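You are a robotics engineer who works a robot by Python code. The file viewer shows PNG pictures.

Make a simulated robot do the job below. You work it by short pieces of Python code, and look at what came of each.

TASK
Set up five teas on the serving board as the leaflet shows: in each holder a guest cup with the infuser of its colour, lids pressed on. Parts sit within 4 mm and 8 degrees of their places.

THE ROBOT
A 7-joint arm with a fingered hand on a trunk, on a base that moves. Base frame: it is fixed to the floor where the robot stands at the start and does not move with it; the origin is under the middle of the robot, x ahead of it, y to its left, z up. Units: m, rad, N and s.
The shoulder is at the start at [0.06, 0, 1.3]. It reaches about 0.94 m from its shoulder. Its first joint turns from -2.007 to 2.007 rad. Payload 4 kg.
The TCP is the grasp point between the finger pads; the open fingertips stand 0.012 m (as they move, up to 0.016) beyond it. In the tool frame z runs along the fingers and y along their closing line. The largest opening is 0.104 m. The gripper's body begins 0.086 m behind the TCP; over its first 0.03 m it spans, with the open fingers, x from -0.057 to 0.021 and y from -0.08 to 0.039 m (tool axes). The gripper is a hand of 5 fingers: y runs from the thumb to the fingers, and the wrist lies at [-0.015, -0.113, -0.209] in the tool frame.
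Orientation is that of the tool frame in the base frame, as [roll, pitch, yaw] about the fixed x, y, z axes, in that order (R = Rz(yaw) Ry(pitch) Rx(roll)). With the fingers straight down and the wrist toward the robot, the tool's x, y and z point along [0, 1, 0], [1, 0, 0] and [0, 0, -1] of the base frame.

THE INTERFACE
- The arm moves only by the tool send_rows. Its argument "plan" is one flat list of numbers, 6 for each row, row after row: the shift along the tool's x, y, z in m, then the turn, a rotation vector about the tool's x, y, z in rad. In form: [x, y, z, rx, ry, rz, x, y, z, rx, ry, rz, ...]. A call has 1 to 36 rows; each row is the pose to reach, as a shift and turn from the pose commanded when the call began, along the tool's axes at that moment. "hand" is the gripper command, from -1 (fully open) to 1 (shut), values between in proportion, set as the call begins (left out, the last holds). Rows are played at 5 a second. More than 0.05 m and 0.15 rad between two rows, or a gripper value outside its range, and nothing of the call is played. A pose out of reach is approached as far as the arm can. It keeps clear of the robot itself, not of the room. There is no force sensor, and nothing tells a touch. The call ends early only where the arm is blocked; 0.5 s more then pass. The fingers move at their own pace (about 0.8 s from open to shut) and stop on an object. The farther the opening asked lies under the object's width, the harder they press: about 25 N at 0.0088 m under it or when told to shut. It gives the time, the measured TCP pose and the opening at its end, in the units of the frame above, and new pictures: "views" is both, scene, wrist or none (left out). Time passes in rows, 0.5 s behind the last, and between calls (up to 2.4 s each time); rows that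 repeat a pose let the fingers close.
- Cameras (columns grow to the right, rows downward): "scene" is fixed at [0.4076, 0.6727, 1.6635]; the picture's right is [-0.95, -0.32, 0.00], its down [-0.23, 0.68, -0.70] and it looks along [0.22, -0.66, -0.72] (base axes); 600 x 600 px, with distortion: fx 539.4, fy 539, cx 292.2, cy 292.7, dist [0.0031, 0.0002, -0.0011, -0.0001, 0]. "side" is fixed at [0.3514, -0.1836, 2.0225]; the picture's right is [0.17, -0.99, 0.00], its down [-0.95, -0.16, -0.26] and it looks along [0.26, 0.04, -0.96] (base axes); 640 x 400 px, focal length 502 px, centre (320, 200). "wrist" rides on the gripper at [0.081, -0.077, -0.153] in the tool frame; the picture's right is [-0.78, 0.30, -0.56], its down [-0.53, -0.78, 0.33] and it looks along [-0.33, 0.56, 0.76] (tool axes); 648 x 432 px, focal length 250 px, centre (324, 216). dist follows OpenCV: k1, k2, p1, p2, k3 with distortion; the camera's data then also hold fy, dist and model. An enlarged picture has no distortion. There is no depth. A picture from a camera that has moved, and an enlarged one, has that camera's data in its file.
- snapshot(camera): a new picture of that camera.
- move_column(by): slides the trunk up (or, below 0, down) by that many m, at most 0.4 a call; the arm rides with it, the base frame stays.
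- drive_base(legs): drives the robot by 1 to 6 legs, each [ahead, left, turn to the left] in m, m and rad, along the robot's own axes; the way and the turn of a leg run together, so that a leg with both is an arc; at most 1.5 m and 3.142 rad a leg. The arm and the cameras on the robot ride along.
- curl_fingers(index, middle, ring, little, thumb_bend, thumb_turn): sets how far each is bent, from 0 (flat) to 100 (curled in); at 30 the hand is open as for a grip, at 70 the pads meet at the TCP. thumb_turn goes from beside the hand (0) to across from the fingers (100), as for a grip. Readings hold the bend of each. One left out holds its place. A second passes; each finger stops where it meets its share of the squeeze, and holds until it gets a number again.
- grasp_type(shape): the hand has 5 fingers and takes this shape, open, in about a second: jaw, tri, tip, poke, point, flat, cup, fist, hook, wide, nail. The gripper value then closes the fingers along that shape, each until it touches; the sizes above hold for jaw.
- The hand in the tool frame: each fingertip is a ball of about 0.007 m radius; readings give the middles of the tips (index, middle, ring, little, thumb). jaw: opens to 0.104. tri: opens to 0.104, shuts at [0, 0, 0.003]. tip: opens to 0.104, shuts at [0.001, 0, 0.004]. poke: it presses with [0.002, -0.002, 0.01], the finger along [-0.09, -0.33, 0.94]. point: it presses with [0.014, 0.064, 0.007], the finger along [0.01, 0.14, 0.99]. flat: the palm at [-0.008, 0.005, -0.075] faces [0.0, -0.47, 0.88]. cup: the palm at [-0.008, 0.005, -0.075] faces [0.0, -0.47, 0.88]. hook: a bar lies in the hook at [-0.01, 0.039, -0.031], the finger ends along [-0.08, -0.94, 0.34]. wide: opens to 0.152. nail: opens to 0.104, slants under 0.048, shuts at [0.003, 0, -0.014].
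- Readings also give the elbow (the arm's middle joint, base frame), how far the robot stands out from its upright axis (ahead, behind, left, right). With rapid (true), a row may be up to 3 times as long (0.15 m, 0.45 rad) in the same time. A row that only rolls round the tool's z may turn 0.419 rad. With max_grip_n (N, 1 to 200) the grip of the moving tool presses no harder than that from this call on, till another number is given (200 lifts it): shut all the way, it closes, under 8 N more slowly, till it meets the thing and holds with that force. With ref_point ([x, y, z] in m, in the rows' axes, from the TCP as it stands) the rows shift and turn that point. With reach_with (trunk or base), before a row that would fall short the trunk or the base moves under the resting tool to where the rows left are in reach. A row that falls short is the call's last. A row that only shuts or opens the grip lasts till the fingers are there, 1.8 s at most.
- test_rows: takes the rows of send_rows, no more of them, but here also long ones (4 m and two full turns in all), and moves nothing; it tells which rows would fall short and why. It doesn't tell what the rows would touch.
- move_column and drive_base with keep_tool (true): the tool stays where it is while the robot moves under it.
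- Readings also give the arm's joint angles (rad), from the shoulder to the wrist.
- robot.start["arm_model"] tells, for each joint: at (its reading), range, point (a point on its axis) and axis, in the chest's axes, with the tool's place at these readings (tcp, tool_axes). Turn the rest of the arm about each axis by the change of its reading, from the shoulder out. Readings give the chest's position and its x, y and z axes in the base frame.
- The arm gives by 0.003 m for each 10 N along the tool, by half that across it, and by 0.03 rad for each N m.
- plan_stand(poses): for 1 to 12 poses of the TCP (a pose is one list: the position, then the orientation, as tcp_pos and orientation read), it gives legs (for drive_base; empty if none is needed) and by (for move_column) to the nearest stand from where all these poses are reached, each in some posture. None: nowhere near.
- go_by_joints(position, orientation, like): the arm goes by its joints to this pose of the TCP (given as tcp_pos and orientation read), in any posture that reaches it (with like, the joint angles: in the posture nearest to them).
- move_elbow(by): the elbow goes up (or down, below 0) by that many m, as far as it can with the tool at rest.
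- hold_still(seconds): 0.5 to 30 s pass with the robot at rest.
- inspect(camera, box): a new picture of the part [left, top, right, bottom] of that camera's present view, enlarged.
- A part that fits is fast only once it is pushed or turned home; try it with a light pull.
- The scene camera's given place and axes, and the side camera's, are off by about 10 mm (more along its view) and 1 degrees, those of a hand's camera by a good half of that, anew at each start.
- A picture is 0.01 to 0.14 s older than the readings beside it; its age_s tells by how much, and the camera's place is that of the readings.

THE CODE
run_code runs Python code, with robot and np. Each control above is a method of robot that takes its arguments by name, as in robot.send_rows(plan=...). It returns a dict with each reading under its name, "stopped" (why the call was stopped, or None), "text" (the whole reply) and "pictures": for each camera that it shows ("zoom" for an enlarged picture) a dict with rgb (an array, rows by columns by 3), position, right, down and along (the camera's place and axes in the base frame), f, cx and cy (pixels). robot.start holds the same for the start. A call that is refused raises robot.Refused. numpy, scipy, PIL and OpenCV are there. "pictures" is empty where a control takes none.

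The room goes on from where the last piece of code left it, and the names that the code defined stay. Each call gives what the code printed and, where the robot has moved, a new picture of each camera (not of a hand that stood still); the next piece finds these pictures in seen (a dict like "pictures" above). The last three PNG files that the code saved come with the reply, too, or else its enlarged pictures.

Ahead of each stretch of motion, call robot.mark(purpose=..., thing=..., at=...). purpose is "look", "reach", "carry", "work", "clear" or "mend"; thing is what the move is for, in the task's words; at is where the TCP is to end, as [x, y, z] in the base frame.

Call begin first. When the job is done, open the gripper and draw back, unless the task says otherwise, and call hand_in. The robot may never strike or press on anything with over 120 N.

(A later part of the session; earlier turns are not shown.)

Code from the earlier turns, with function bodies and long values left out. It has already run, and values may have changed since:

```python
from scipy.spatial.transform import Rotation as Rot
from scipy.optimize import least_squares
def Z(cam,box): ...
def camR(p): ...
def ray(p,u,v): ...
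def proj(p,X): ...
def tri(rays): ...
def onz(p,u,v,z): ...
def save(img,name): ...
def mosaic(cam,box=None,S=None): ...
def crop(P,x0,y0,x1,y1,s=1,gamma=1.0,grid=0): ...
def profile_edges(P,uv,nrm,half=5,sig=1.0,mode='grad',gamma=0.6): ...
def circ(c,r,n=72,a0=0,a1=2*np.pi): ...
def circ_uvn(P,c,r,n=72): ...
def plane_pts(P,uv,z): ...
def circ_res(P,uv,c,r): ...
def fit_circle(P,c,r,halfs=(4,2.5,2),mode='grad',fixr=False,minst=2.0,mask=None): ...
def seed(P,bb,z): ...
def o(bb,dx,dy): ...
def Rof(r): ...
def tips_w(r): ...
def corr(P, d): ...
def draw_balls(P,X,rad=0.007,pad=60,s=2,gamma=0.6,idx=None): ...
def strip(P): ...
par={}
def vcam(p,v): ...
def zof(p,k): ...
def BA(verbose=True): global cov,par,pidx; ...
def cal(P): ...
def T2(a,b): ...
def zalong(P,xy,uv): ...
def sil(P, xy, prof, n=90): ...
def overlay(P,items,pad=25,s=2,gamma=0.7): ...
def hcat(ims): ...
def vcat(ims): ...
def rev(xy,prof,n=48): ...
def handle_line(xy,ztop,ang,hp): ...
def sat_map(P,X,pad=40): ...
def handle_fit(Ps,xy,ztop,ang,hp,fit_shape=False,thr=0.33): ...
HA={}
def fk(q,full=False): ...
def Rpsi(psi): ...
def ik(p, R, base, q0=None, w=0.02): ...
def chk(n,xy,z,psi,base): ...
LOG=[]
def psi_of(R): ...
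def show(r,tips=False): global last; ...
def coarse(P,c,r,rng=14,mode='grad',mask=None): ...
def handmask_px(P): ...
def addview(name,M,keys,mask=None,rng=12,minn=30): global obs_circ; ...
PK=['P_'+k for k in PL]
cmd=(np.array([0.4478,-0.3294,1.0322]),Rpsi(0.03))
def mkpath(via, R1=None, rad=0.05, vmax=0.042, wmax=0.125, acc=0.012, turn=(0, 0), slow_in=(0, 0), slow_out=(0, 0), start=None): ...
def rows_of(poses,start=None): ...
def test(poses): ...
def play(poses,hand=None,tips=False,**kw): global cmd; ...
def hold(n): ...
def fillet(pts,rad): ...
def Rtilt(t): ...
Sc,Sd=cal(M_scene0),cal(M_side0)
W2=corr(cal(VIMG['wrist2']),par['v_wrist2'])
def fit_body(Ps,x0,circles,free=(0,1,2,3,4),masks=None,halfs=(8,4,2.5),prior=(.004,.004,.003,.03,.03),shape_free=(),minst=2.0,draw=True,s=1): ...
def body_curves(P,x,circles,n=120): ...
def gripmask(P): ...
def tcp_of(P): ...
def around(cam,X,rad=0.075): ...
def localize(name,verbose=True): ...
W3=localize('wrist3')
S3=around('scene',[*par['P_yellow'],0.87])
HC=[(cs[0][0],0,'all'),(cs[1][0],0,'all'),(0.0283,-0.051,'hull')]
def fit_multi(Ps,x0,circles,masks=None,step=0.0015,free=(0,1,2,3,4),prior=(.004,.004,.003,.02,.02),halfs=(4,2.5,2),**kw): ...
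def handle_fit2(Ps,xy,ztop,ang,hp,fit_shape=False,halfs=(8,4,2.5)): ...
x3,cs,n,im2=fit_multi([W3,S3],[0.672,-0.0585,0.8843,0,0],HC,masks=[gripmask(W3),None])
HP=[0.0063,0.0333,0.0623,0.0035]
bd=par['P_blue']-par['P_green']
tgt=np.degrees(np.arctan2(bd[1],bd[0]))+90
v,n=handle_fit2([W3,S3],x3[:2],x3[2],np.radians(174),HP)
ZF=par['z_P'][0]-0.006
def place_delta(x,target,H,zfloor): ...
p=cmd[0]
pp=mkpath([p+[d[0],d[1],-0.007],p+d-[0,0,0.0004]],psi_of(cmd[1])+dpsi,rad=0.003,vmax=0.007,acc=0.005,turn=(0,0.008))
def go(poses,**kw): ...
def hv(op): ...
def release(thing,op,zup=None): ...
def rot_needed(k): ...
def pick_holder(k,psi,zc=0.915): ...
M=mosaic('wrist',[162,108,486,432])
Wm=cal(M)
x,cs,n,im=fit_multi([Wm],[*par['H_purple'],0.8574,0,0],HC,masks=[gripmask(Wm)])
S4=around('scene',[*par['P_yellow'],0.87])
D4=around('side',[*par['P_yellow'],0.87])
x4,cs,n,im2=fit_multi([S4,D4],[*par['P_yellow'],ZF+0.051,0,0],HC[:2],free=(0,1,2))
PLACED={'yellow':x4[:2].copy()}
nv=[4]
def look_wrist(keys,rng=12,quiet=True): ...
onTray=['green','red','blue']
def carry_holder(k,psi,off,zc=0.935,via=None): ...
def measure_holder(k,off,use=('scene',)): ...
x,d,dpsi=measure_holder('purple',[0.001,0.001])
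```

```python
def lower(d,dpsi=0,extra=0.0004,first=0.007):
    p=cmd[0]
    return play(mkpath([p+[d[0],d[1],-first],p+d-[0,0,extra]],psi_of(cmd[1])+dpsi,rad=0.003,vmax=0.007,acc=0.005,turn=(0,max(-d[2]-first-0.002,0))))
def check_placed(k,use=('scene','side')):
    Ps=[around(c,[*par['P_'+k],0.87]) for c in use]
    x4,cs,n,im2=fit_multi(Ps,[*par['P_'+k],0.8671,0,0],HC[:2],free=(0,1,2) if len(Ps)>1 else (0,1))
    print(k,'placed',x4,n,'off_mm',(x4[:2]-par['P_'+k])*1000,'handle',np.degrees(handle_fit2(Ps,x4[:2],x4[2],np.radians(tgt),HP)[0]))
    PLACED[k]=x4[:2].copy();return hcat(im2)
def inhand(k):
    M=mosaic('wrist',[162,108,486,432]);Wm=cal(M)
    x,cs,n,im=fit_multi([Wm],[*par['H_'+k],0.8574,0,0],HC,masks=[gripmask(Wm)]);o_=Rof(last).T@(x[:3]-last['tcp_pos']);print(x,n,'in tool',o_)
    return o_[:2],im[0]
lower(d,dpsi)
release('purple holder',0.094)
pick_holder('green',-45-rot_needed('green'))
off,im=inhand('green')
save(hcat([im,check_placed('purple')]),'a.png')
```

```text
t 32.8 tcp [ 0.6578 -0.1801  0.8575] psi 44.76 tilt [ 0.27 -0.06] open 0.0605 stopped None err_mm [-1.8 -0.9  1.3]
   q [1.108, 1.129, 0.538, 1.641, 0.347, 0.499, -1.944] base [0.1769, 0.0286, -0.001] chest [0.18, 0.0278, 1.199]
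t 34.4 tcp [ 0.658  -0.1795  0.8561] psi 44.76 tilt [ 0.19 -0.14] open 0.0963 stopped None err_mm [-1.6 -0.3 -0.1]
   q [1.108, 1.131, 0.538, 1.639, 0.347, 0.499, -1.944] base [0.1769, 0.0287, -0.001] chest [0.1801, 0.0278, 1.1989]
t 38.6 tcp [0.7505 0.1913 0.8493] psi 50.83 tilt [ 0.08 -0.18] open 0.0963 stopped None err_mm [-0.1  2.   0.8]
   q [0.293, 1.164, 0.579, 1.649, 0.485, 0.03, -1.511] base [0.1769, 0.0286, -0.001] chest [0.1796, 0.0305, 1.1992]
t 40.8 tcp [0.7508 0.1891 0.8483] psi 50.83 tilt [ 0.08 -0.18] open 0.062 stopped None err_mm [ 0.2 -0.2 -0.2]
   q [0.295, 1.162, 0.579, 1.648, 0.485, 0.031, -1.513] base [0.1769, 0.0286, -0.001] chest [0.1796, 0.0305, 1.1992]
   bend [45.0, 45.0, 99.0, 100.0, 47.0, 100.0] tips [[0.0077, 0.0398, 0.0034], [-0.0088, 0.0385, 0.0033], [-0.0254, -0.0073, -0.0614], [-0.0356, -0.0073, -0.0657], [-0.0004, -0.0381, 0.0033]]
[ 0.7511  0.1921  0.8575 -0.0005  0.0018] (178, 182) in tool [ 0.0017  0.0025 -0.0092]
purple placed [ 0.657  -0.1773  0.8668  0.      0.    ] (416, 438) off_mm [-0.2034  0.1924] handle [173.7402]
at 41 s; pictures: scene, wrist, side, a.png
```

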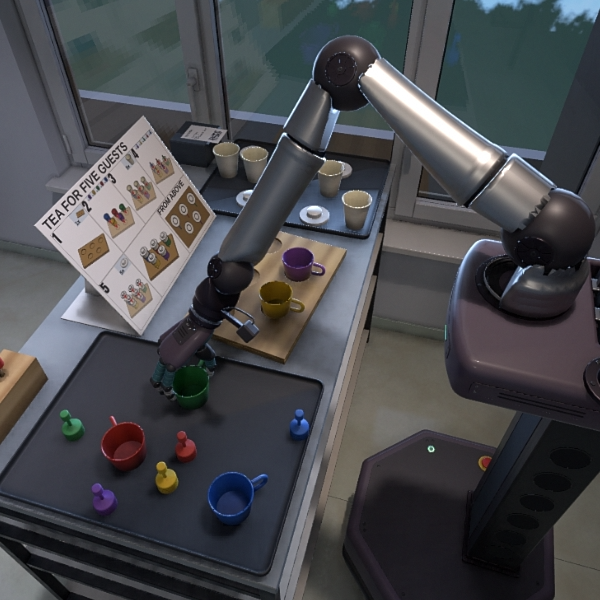

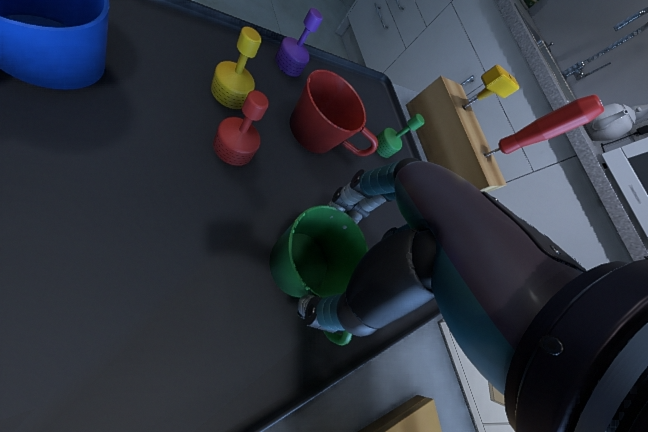

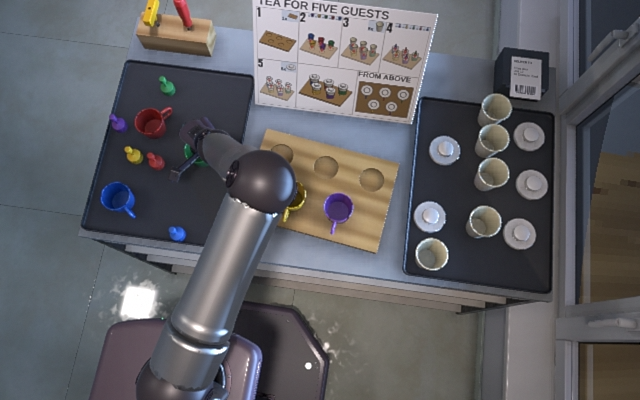

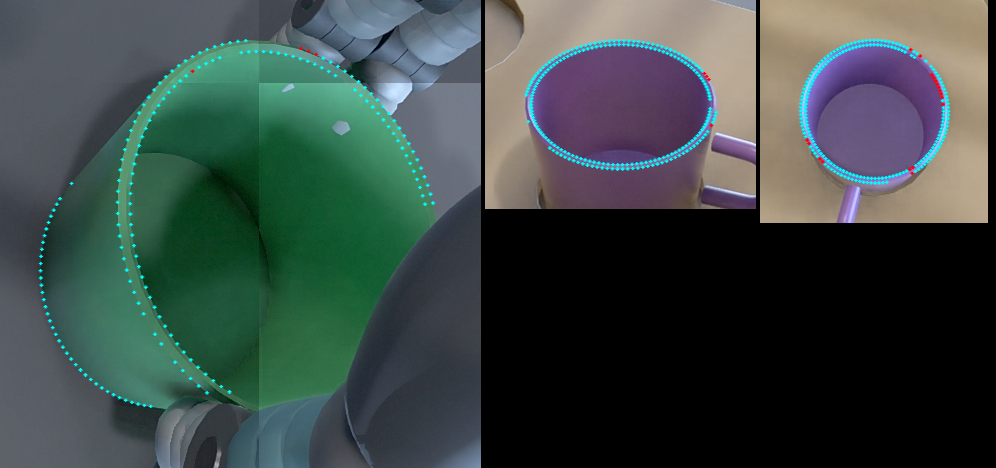

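```python
def measure_holder(k,off,use=('scene',)):
    for c in PLACED: par['Q_'+c]=PLACED[c].copy()
    keys=[p for p in PK if p[2:] not in PLACED and p!='P_'+k]+['H_'+c for c in onTray if c!=k]+['Q_'+c for c in PLACED]
    name,W,vis=look_wrist(keys,quiet=False)
    x0=np.r_[np.array(last['tcp_pos'])+Rof(last)@np.r_[off,-0.009],0,0]
    xw,cs,n,im=fit_multi([W],x0,HC,masks=[gripmask(W)]);print('wrist',xw,n)
    Ps=[W]+[around(c,[*par['P_'+k],0.87]) for c in use]
    x,cs,n,im=fit_multi(Ps,xw,HC,masks=[gripmask(W)]+[None]*len(use),step=0.001);print('all',x,n)
    v,n=handle_fit2(Ps,x[:2],x[2],np.radians(tgt),HP);print('handle',np.degrees(v),n)
    d=place_delta(x,par['P_'+k],0.051,ZF);print('delta_mm',d*1000)
    save(hcat(im+[overlay(P,[handle_line(x[:2],x[2],v[0],HP)],s=1) for P in Ps]),'a.png')
    return x,d,tgt-np.degrees(v[0])
carry_holder('green',-45,off);onTray.remove('green')
x,d,dpsi=measure_holder('green',off,use=('scene','side'))
```

```text
t 46.2 tcp [ 0.7481 -0.2491  0.8754] psi -45.31 tilt [-0.1  -0.15] open 0.0619 stopped None err_mm [-1.2 -0.7  1.4]
   q [0.667, 1.021, 0.279, 1.63, 1.168, -0.386, -1.072] base [0.1769, 0.0286, -0.001] chest [0.1803, 0.0284, 1.1997]
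   bend [45.0, 46.0, 100.0, 100.0, 48.0, 100.0] tips [[0.0087, 0.0403, 0.004], [-0.0088, 0.0385, 0.0033], [-0.0256, -0.0045, -0.0659], [-0.0364, -0.0047, -0.071], [-0.0004, -0.0381, 0.0033]]
wrist5 P_red d_mm [-0.1 -0.3] r 0.0315 53 0.66 
wrist5 Q_purple d_mm [-0.6  0.8] r 0.036 14 0.29 REJ

localize wrist5 shift_mm [ 0.1  0.3 -0.3] turn [-0.0001 -0.0001 -0.    ] n 1
wrist [ 0.7499 -0.2498  0.8829  0.0057  0.0048] (182, 183)
all [ 0.7499 -0.2495  0.8835  0.0053  0.0047] (419, 472)
handle [173.7513] (195, 256)
delta_mm [  2.5975   0.7093 -16.4076]
at 46 s; pictures: scene, wrist, side, a.png
```

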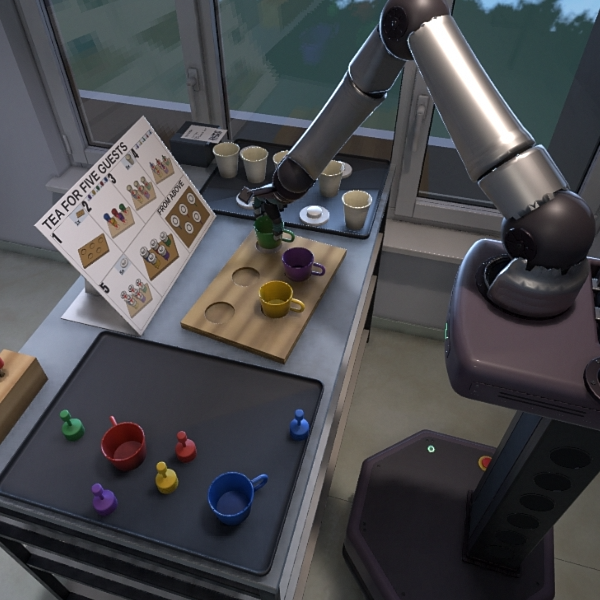

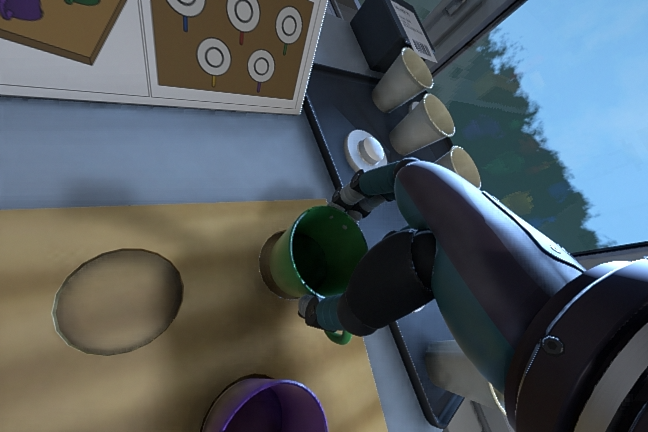

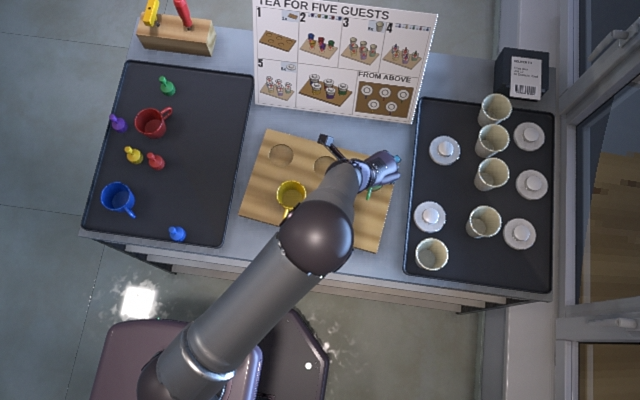

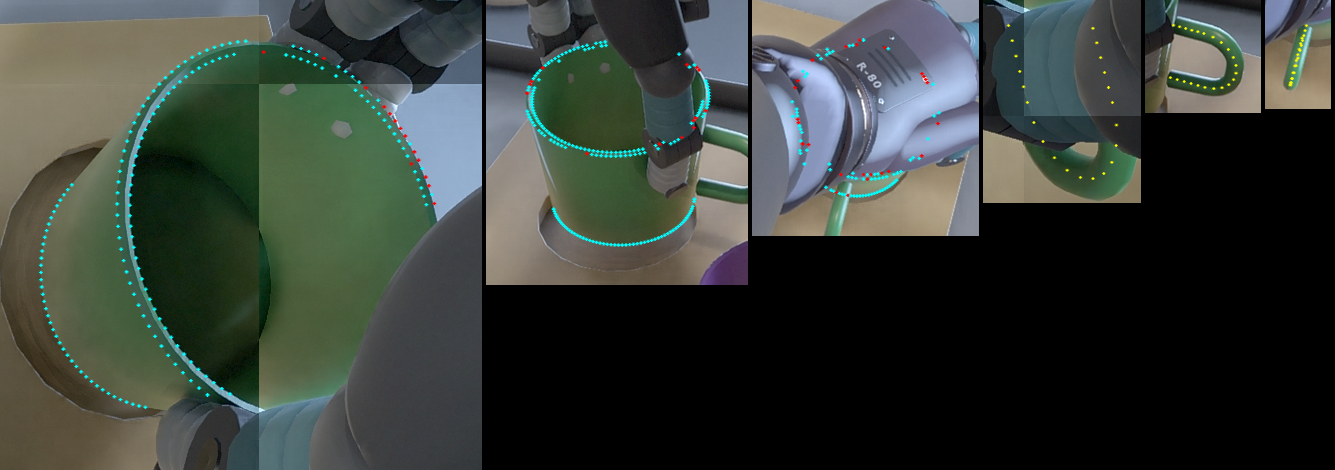

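```python
lower(d,dpsi)
release('green holder',0.09)
pick_holder('red',-60-rot_needed('red'),zc=0.92)
off,im=inhand('red')
save(hcat([im,check_placed('green')]),'a.png')
```

```text
t 47.4 tcp [ 0.751  -0.2494  0.8575] psi -45.31 tilt [-0.02 -0.06] open 0.0615 stopped None err_mm [-0.9 -1.7  0.3]
   q [0.665, 1.07, 0.283, 1.6, 1.121, -0.398, -1.031] base [0.1769, 0.0286, -0.001] chest [0.18, 0.0284, 1.1998]
t 48.8 tcp [ 0.7495 -0.2485  0.8561] psi -45.31 tilt [-0.15 -0.1 ] open 0.0909 stopped None err_mm [-2.4 -0.8 -1.1]
   q [0.667, 1.073, 0.284, 1.6, 1.115, -0.4, -1.028] base [0.1769, 0.0287, -0.001] chest [0.1803, 0.0283, 1.1997]
t 55.2 tcp [0.8053 0.3323 0.8493] psi 86.24 tilt [0.06 0.02] open 0.0909 stopped None err_mm [-1.2 -0.5  0.8]
   q [-0.117, 1.358, 0.428, 0.972, 0.332, 0.688, -1.573] base [0.1769, 0.0286, -0.001] chest [0.1809, 0.031, 1.1994]
t 57.4 tcp [0.8052 0.3323 0.8494] psi 86.24 tilt [0.06 0.02] open 0.0627 stopped None err_mm [-1.3 -0.5  0.9]
   q [-0.117, 1.358, 0.428, 0.972, 0.332, 0.688, -1.573] base [0.1769, 0.0286, -0.001] chest [0.1809, 0.0311, 1.1994]
   bend [46.0, 46.0, 100.0, 100.0, 46.0, 100.0] tips [[0.0097, 0.0389, 0.0036], [-0.0095, 0.0381, 0.0038], [-0.0248, -0.0072, -0.0622], [-0.0362, -0.0071, -0.0669], [-0.0006, -0.0381, 0.003]]
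[ 0.8062  0.3332  0.8574 -0.0015 -0.003 ] (168, 171) in tool [-0.001   0.0009 -0.008 ]
green placed [ 0.7534 -0.2495  0.8668  0.      0.    ] (365, 401) off_mm [ 1.0754 -0.5113] handle [172.5413]
at 57 s; pictures: scene, wrist, side, a.png
```

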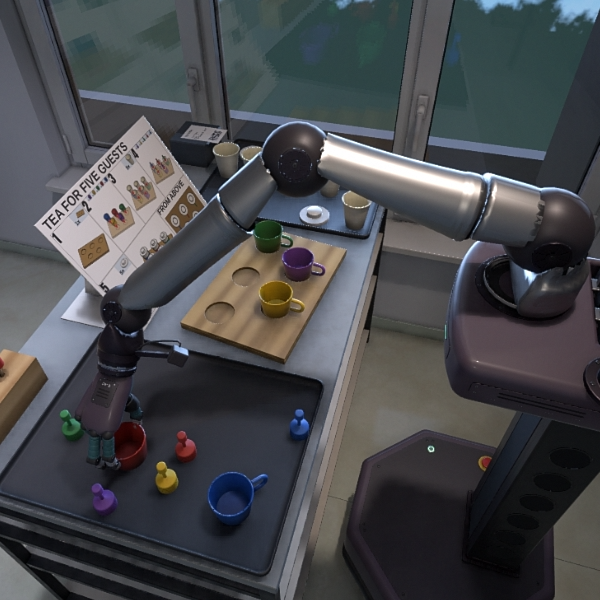

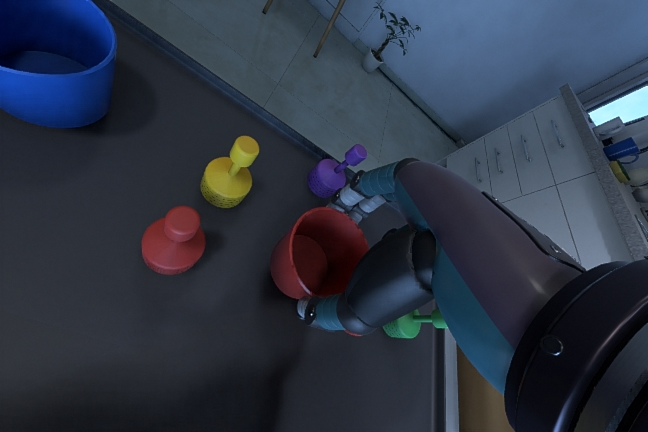

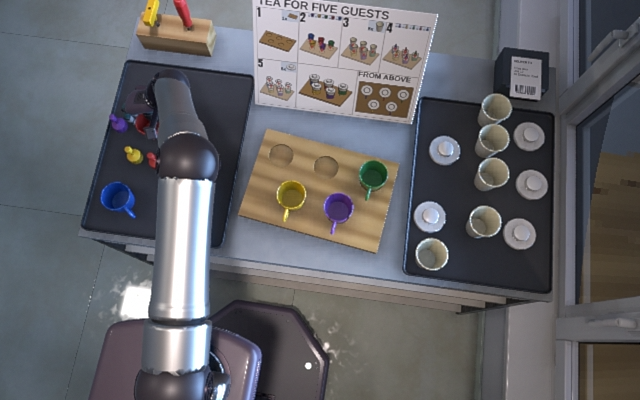

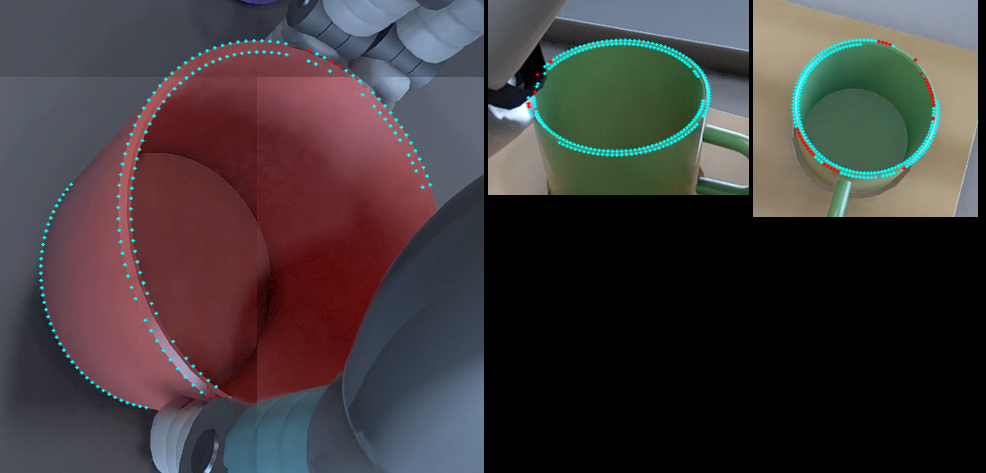

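```python
LOG0=[3]
def resync(verbose=True):
    # rigid fit between my record of commanded poses and the readings since the last drive
    global cmd
    L=[(np.array(r['tcp_pos']),Rof(r),c) for r,c in LOG[LOG0[0]:] if c is not None and not r.get('contact')]
    c0=cmd[0].copy()
    def f(x):
        R=Rot.from_rotvec(x[3:]).as_matrix()
        return np.concatenate([np.r_[(R@(c[0]-c0)+c0+x[:3]-p)/0.0008,Rot.from_matrix(R@c[1]@Rm.T).as_rotvec()/0.002] for p,Rm,c in L])
    s=least_squares(f,np.zeros(6),x_scale=1e-3,loss='soft_l1');R=Rot.from_rotvec(s.x[3:]).as_matrix()
    T=lambda c:(R@(c[0]-c0)+c0+s.x[:3],R@c[1])
    for i in range(LOG0[0],len(LOG)):
        if LOG[i][1] is not None: LOG[i]=(LOG[i][0],T(LOG[i][1]))
    cmd=T(cmd)
    if verbose: print('resync mm',np.round(s.x[:3]*1000,2),'deg',np.round(np.degrees(s.x[3:]),3),'rms',np.round(s.fun.reshape(-1,6).std(0),2))
resync()
carry_holder('red',-60,off,zc=0.94);onTray.remove('red')
x,d,dpsi=measure_holder('red',off,use=('scene','side'))
```

```text
resync mm [ 0.04 -0.51 -0.17] deg [-0.101  0.043 -0.1  ] rms [1.23 0.91 0.96 0.52 1.26 1.35]
t 64.0 tcp [ 0.7665 -0.128   0.874 ] psi -60.21 tilt [-0.17  0.07] open 0.0615 stopped None err_mm [-0.1  0.7  0. ]
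   q [0.086, 0.997, -0.08, 1.644, 1.759, -0.445, -0.939] base [0.1769, 0.0286, -0.001] chest [0.1802, 0.0298, 1.1979]
   bend [46.0, 46.0, 100.0, 100.0, 47.0, 100.0] tips [[0.0097, 0.0389, 0.0036], [-0.0095, 0.0381, 0.0038], [-0.0247, -0.0048, -0.0658], [-0.0365, -0.0061, -0.0704], [-0.0006, -0.0381, 0.003]]
wrist6 P_blue d_mm [0.2 0.2] r 0.0316 59 0.63 
wrist6 Q_yellow d_mm [-0.3  0.5] r 0.0356 27 0.25 REJ
wrist6 Q_purple d_mm [-0.2  0.6] r 0.0352 24 0.14 REJ

localize wrist6 shift_mm [-0.2 -0.1 -0.6] turn [-0.      0.0001 -0.    ] n 1
wrist [ 0.7675 -0.1301  0.8822  0.0057  0.0017] (183, 185)
all [ 0.7675 -0.13    0.8825  0.0064  0.001 ] (481, 522)
handle [174.747] (150, 220)
delta_mm [ -1.0427   0.0051 -15.4752]
at 64 s; pictures: scene, wrist, side, a.png
```

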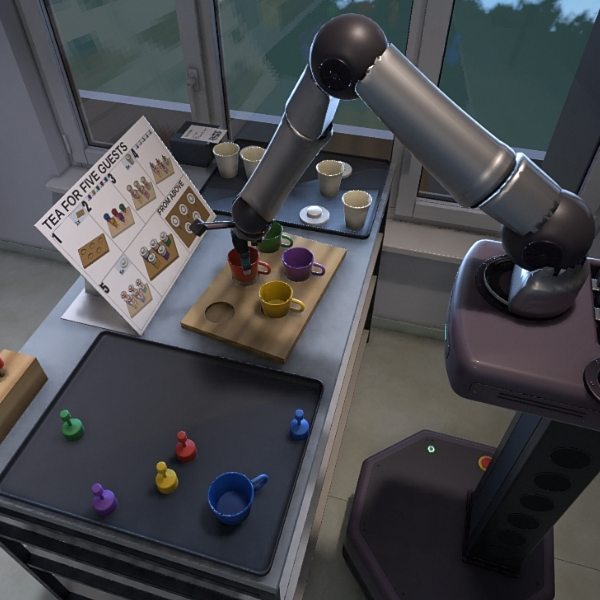

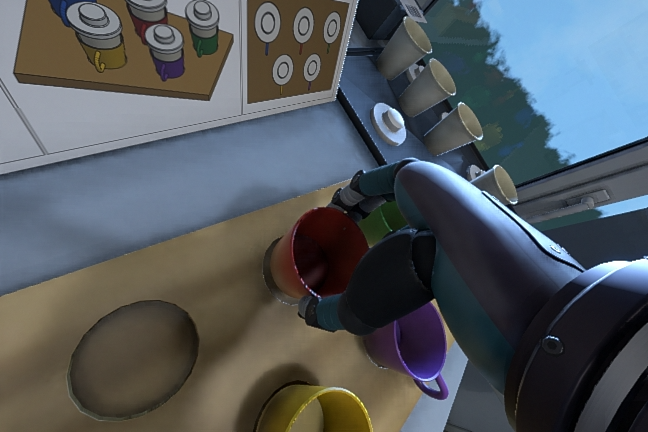

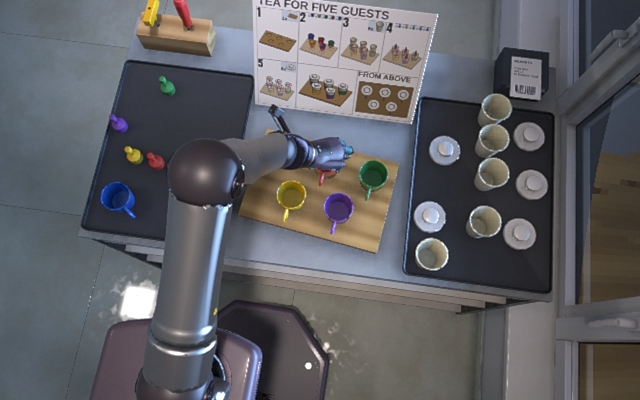

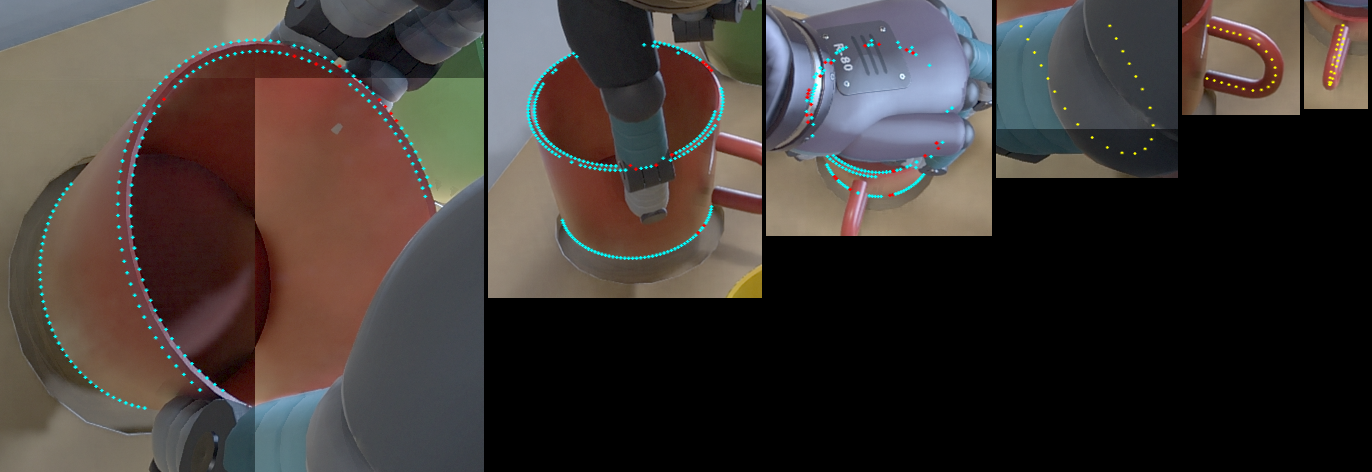

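```python
lower(d,dpsi)
release('red holder',0.09)
pick_holder('blue',-45-rot_needed('blue'),zc=0.92)
off,im=inhand('blue')
save(hcat([im,check_placed('red')]),'b.png')
assert abs(last['opening']-0.062)<0.004
carry_holder('blue',-45,off,zc=0.94);onTray.remove('blue')
x,d,dpsi=measure_holder('blue',off,use=('scene','side'))
```

```text
t 64.9 tcp [ 0.7658 -0.1284  0.8574] psi -61.18 tilt [-0.29 -0.06] open 0.0615 stopped None err_mm [ 0.3  0.3 -0.7]
   q [0.075, 1.035, -0.089, 1.628, 1.745, -0.447, -0.892] base [0.1769, 0.0286, -0.001] chest [0.1802, 0.0299, 1.1979]
t 66.5 tcp [ 0.766  -0.1283  0.8574] psi -61.18 tilt [-0.19 -0.  ] open 0.094 stopped None err_mm [ 0.5  0.4 -0.7]
   q [0.075, 1.037, -0.089, 1.627, 1.744, -0.447, -0.892] base [0.1769, 0.0286, -0.001] chest [0.1802, 0.0299, 1.1979]
t 71.1 tcp [0.6018 0.3647 0.8496] psi 11.18 tilt [-0.06  0.11] open 0.0939 stopped None err_mm [0.7 0.9 1.1]
   q [-0.653, 0.997, 0.248, 1.874, 1.047, -0.602, -0.593] base [0.1769, 0.0286, -0.001] chest [0.1795, 0.0315, 1.1986]
t 73.1 tcp [0.6013 0.3652 0.8496] psi 11.18 tilt [-0.06  0.11] open 0.0691 stopped None err_mm [0.2 1.4 1.1]
   q [-0.653, 0.997, 0.248, 1.878, 1.044, -0.602, -0.59] base [0.1769, 0.0286, -0.001] chest [0.1795, 0.0315, 1.1986]
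   bend [50.0, 47.0, 95.0, 97.0, 39.0, 99.0] tips [[0.0087, 0.0327, 0.0041], [-0.0092, 0.0355, 0.0035], [-0.025, -0.0068, -0.0554], [-0.0363, -0.0074, -0.062], [0.0003, -0.049, 0.0038]]
[ 0.5992  0.3632  0.8563 -0.0137 -0.0387] (72, 88) in tool [-0.0015 -0.0024 -0.0067]
red placed [ 0.7664 -0.1294  0.8669  0.      0.    ] (394, 421) off_mm [0.1826 0.5677] handle [173.462]
Traceback (most recent call last):
  File "code40", line 7, in <module>
    assert abs(last['opening']-0.062)<0.004
           ^^^^^^^^^^^^^^^^^^^^^^^^^^^^^^^^
AssertionError
at 73 s; pictures: scene, wrist, side, b.png
```

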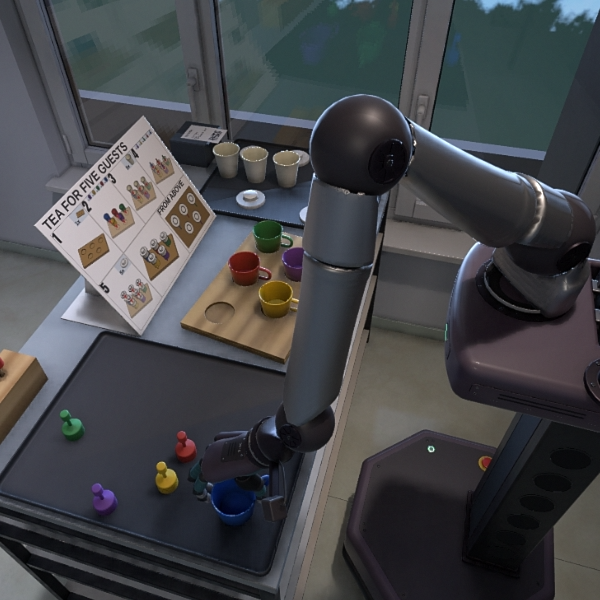

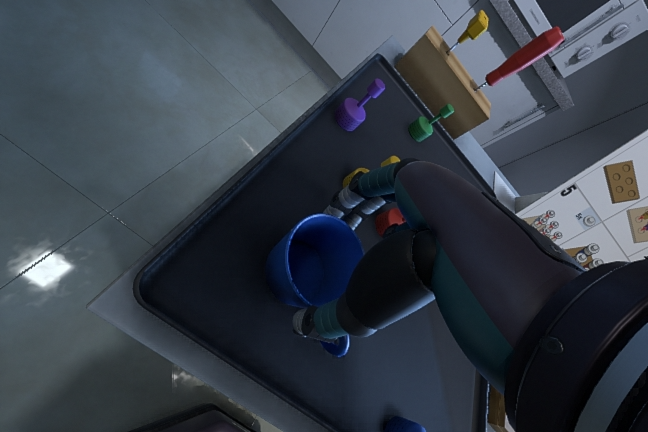

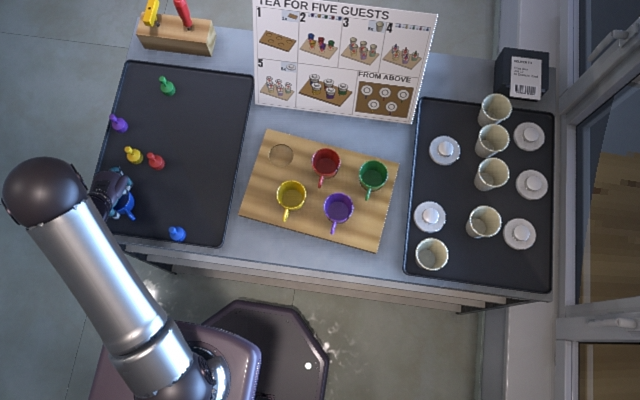

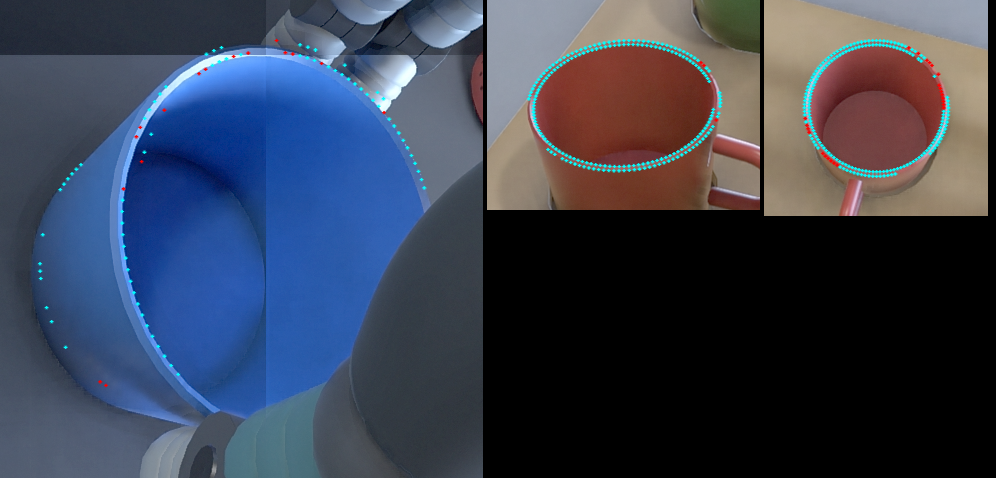

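```python
M=mosaic('wrist',[162,108,486,432]);Wm=cal(M)
S5=around('scene',[*par['H_blue'],0.86]);D5=around('side',[*par['H_blue'],0.86])
x,cs,n,im=fit_multi([Wm,S5],[0.5935,0.362,0.8574,0,0],HC,masks=[gripmask(Wm),None],step=0.002);print(x,n,Rof(last).T@(x[:3]-last['tcp_pos']))
print(np.degrees(handle_fit2([S5,D5],x[:2],x[2],HA['blue'],HP)[0]))
save(crop(M,300,250,1000,1050,gamma=.6),'a.png');save(hcat([crop(S5,0,0,576,576,gamma=.6),crop(D5,0,0,640,400,gamma=.6)]),'b.png');save(hcat(im),'c.png')
```

```text
[ 0.5968  0.3622  0.8559 -0.0001 -0.0201] (235, 271) [-0.002  -0.005  -0.0063]
[-130.3264]
at 73 s; pictures: a.png, b.png, c.png
```

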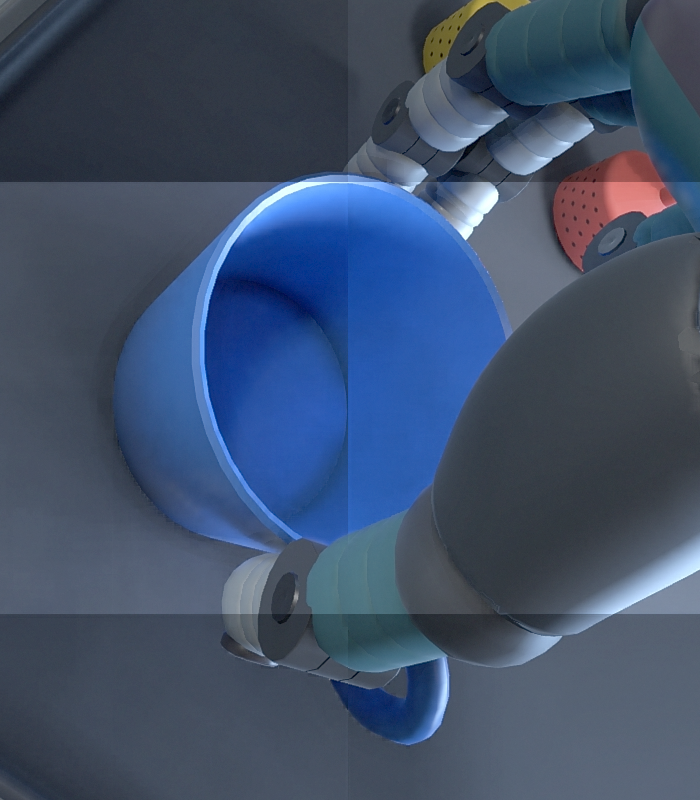

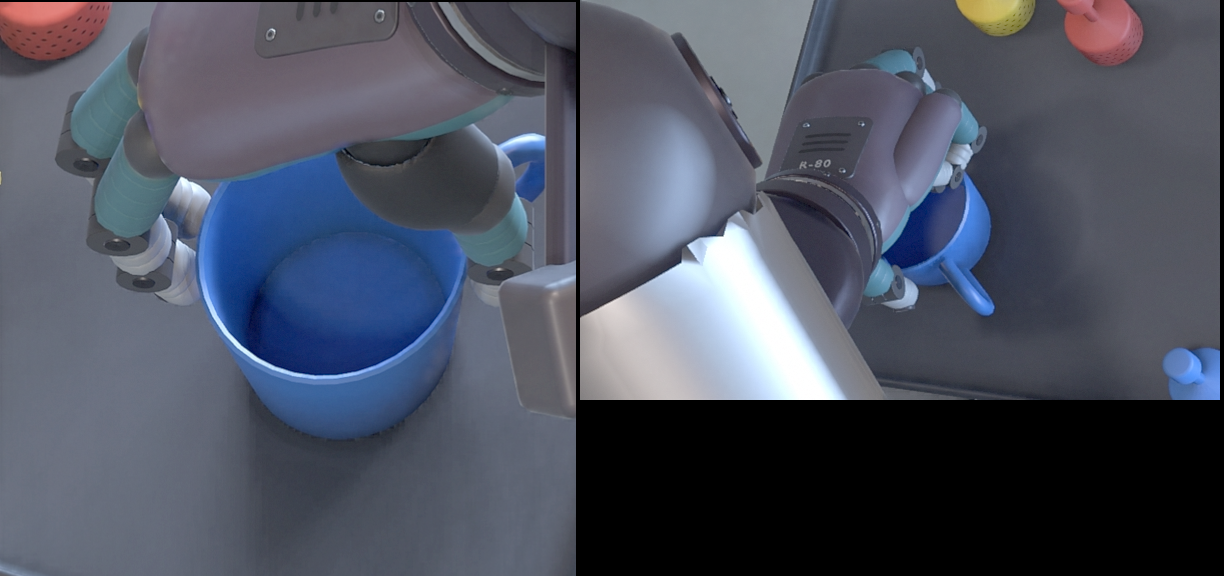

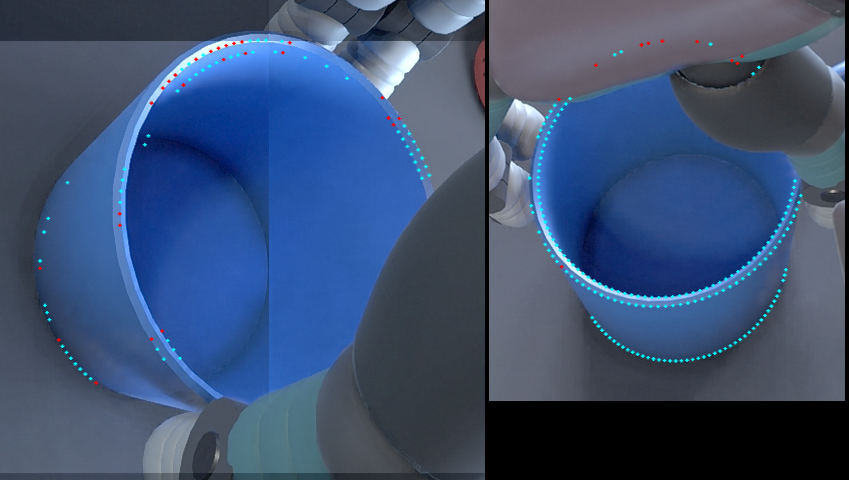

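```python
print(robot.snapshot(camera='wrist')['text'])
r=play(hold(1),hand=1,max_grip_n=10,tips=True)
M=mosaic('wrist',[162,108,486,432]);Wm=cal(M)
save(crop(M,300,250,1000,1050,gamma=.6),'a.png')
```

```text
taken
t 74.4 tcp [0.6013 0.3651 0.8495] psi 11.18 tilt [-0.06  0.11] open 0.0651 stopped None err_mm [0.2 1.3 1. ]
   q [-0.653, 0.997, 0.248, 1.878, 1.044, -0.602, -0.59] base [0.1769, 0.0286, -0.001] chest [0.1795, 0.0316, 1.1986]
   bend [51.0, 52.0, 100.0, 100.0, 40.0, 99.0] tips [[0.0088, 0.0306, 0.004], [-0.0089, 0.0313, 0.0028], [-0.0242, -0.0077, -0.0631], [-0.036, -0.0063, -0.0682], [0.0002, -0.0455, 0.0028]]
at 74 s; pictures: scene, wrist, side, a.png
```

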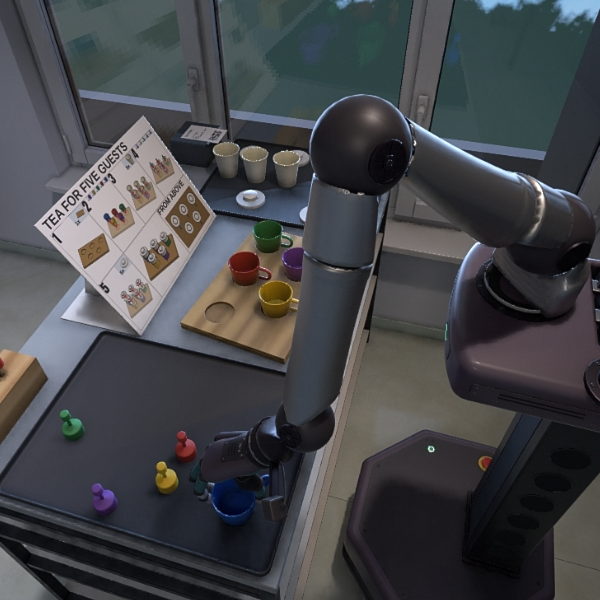

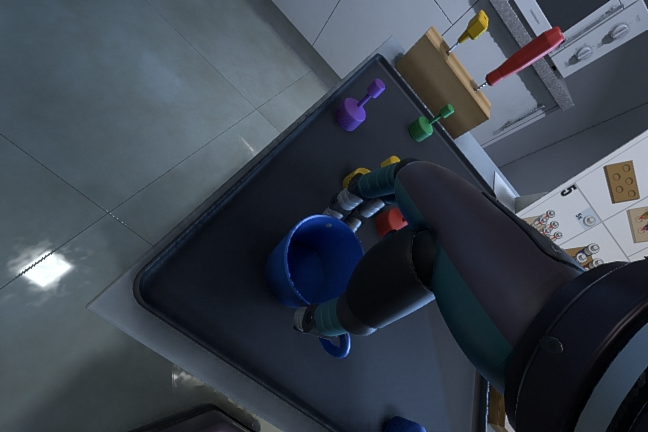

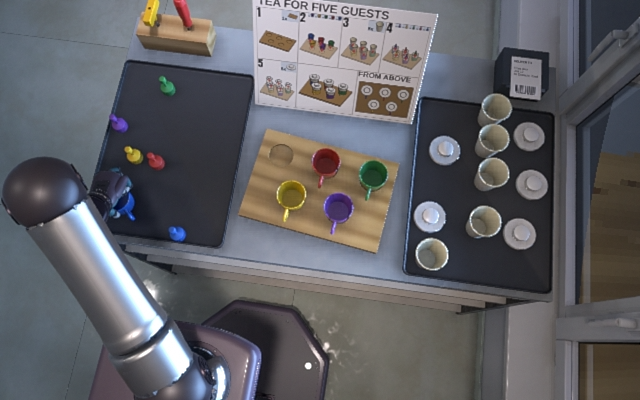

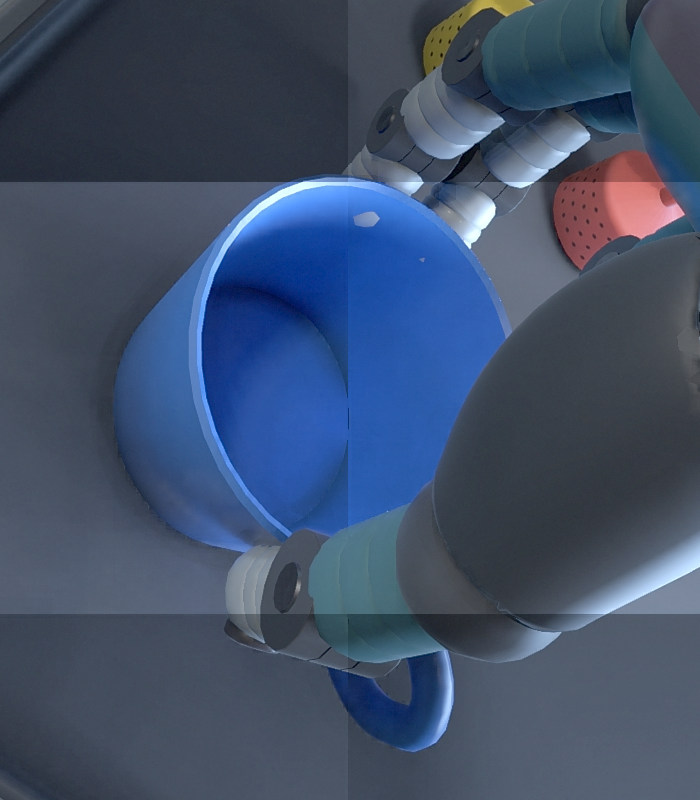

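```python
S5=around('scene',[*par['H_blue'],0.86]);D5=around('side',[*par['H_blue'],0.86])
x0=np.r_[np.array(last['tcp_pos'])+Rof(last)@[0,-0.0075,-0.008],0,0]
x,cs,n,im=fit_multi([Wm],x0,HC,masks=[gripmask(Wm)],step=0.002);o_=Rof(last).T@(x[:3]-last['tcp_pos']);print(x,n,o_)
xs,cs,n,im2=fit_multi([S5],x,HC,free=(0,1));print(xs,n)
ha=np.degrees(handle_fit2([S5,D5],xs[:2],xs[2],HA['blue'],HP)[0][0]);print(ha)
off=o_[:2]
save(hcat(im+im2),'b.png')
assert n[0]>150 and abs(off[1]+0.0075)<0.003
carry_holder('blue',psi_of(cmd[1])+(tgt-360-ha),off,zc=0.94);onTray.remove('blue')
x,d,dpsi=measure_holder('blue',off,use=('scene','side'))
```

```text
[0.5961 0.3644 0.8574 0.0128 0.004 ] (163, 168) [ 0.0004 -0.0052 -0.0079]
[0.5961 0.3628 0.8574 0.0128 0.004 ] (185, 192)
-130.83435470749532
t 78.4 tcp [ 0.7855 -0.015   0.8744] psi -44.05 tilt [-0.02 -0.06] open 0.0645 stopped None err_mm [ 1.8 -0.1  0.4]
   q [-0.12, 0.981, -0.089, 1.679, 1.642, -0.4, -0.885] base [0.1769, 0.0286, -0.001] chest [0.1808, 0.0304, 1.1989]
   bend [51.0, 51.0, 100.0, 100.0, 40.0, 99.0] tips [[0.0088, 0.0306, 0.004], [-0.0088, 0.0315, 0.0045], [-0.0251, -0.0032, -0.0656], [-0.0366, -0.0051, -0.0709], [0.0002, -0.0455, 0.0028]]
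wrist7 Q_yellow d_mm [1.1 1.9] r 0.0353 53 0.27 

localize wrist7 shift_mm [-0.6 -1.3  0.6] turn [-0.0003 -0.0002 -0.0003] n 1
wrist [ 0.7813 -0.0115  0.8821  0.0031 -0.0204] (168, 176)
all [ 0.7813 -0.0112  0.8827  0.0036 -0.0211] (459, 514)
handle [174.0448] (160, 232)
delta_mm [ -0.9943  -0.5661 -15.6129]
at 78 s; pictures: scene, wrist, side, b.png, a.png
```

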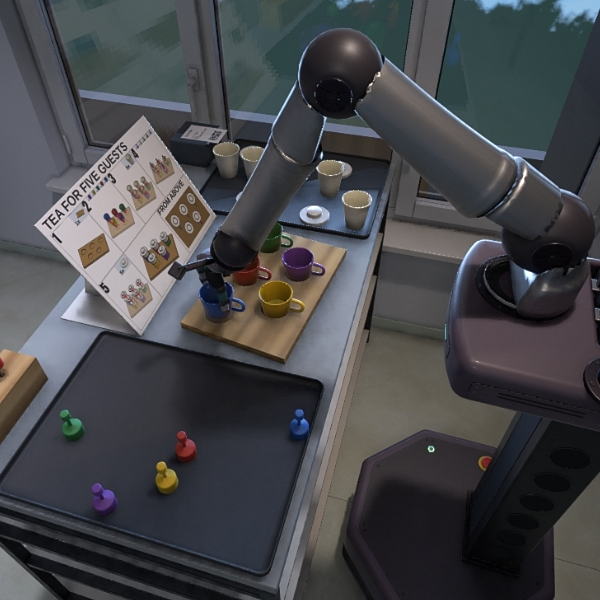

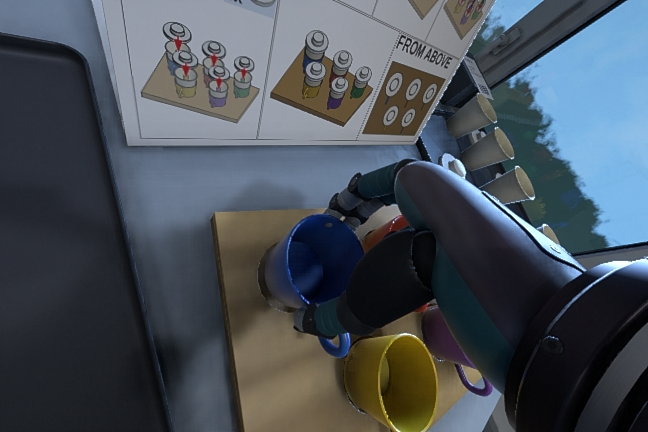

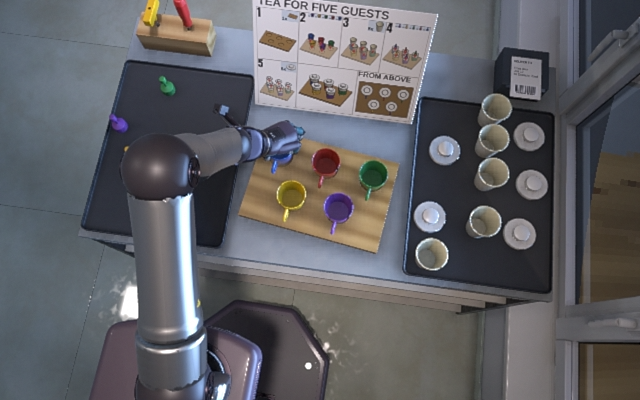

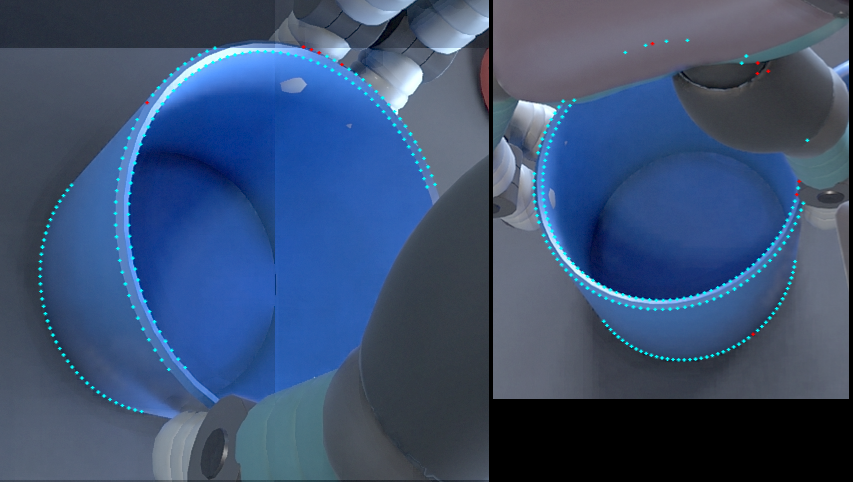

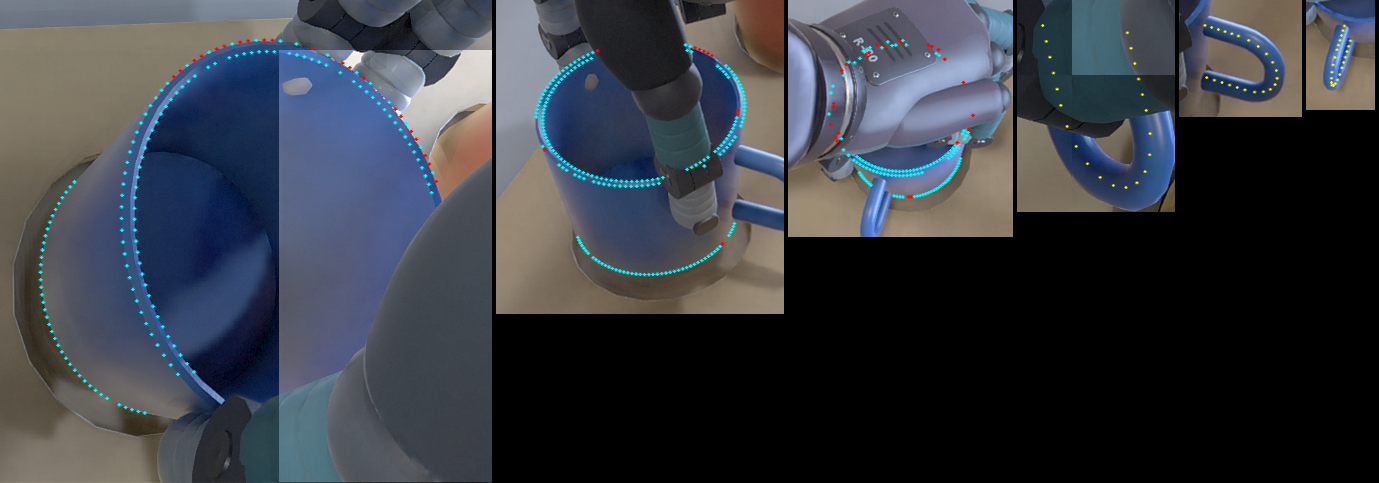

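```python
lower(d,dpsi)
release('blue holder',0.098)
p=cmd[0]
play(mkpath([[p[0],p[1],0.91],[p[0]-0.05,p[1]-0.01,0.96]],-45,rad=0.03,turn=(0.04,0)))
resync()
print('printer',onz(Sc,1240,1003,0.805),onz(Sc,1030,970,0.805),onz(Sd,2690,505,0.805),T2((1115,727),(2746,262)),T2((1018,845),(2522,236)))
before=(cmd,dict(last))
robot.mark(purpose='reach',thing='guest cup',at=[0.5756,-0.4067,0.872])
r=robot.drive_base(legs=[[0.008,-0.378,0]]);print(r['text'])
```

```text
t 79.3 tcp [ 0.7835 -0.0161  0.8591] psi -44.91 tilt [-0.02  0.02] open 0.0644 stopped None err_mm [ 0.8 -0.6  1.1]
   q [-0.129, 1.021, -0.099, 1.663, 1.614, -0.4, -0.829] base [0.1769, 0.0286, -0.001] chest [0.1807, 0.0305, 1.199]
t 81.0 tcp [ 0.782  -0.0171  0.8584] psi -45.14 tilt [-0.02 -0.06] open 0.0975 stopped None err_mm [-0.7 -1.6  0.4]
   q [-0.129, 1.023, -0.099, 1.663, 1.613, -0.4, -0.826] base [0.1769, 0.0286, -0.001] chest [0.1808, 0.0304, 1.1989]
t 82.8 tcp [ 0.7334 -0.0255  0.9602] psi -45.14 tilt [-0.1  -0.15] open 0.0975 stopped None err_mm [ 0.7 -0.   0.2]
   q [-0.068, 0.684, -0.038, 1.915, 1.728, -0.442, -1.021] base [0.1769, 0.0286, -0.001] chest [0.1803, 0.0303, 1.1989]
resync mm [0.22 0.07 0.13] deg [ 0.015  0.042 -0.023] rms [1.11 0.97 0.93 0.61 1.21 1.72]
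printer [ 1.0445 -0.5406  0.805 ] [ 1.1554 -0.538   0.805 ] [ 1.0478 -0.6602  0.805 ] (array([ 1.1537, -0.6563,  0.8733]), [np.float64(0.0004842605031160679), np.float64(0.0004842605031157723)]) (array([ 1.1503, -0.5404,  0.8727]), [np.float64(0.00011543857106304843), np.float64(0.00011543857106291732)])
time_s: 85.3
tcp_pos: [0.7383, -0.4042, 0.96]
orientation: [3.14, 0.002, 0.778]
opening: 0.0975
shape: tri
bend: [31.0, 31.0, 95.0, 96.0, 33.0, 97.0]
fingertips: [[0.0088, 0.0572, 0.0036], [-0.0087, 0.0566, 0.004], [-0.025, -0.0072, -0.0566], [-0.0356, -0.0081, -0.0615], [-0.0004, -0.0584, 0.0018]]
joint angles: [-0.068, 0.684, -0.038, 1.915, 1.73, -0.442, -1.023]
elbow: [0.464, -0.3332, 1.4689]
trunk travel left (down, up): [-0.779, 0.211]
robot x, y, heading: [0.1847, -0.3493, -0.005]
stands out: [0.612, 0.276, 0.276, 0.276]
chest position: [0.1864, -0.3464, 1.1995]
chest axes: [[1.0, -0.0061, -0.0016], [0.0061, 1.0, -0.0013], [0.0016, 0.0013, 1.0]]
at 85 s; pictures: scene, wrist, side
```

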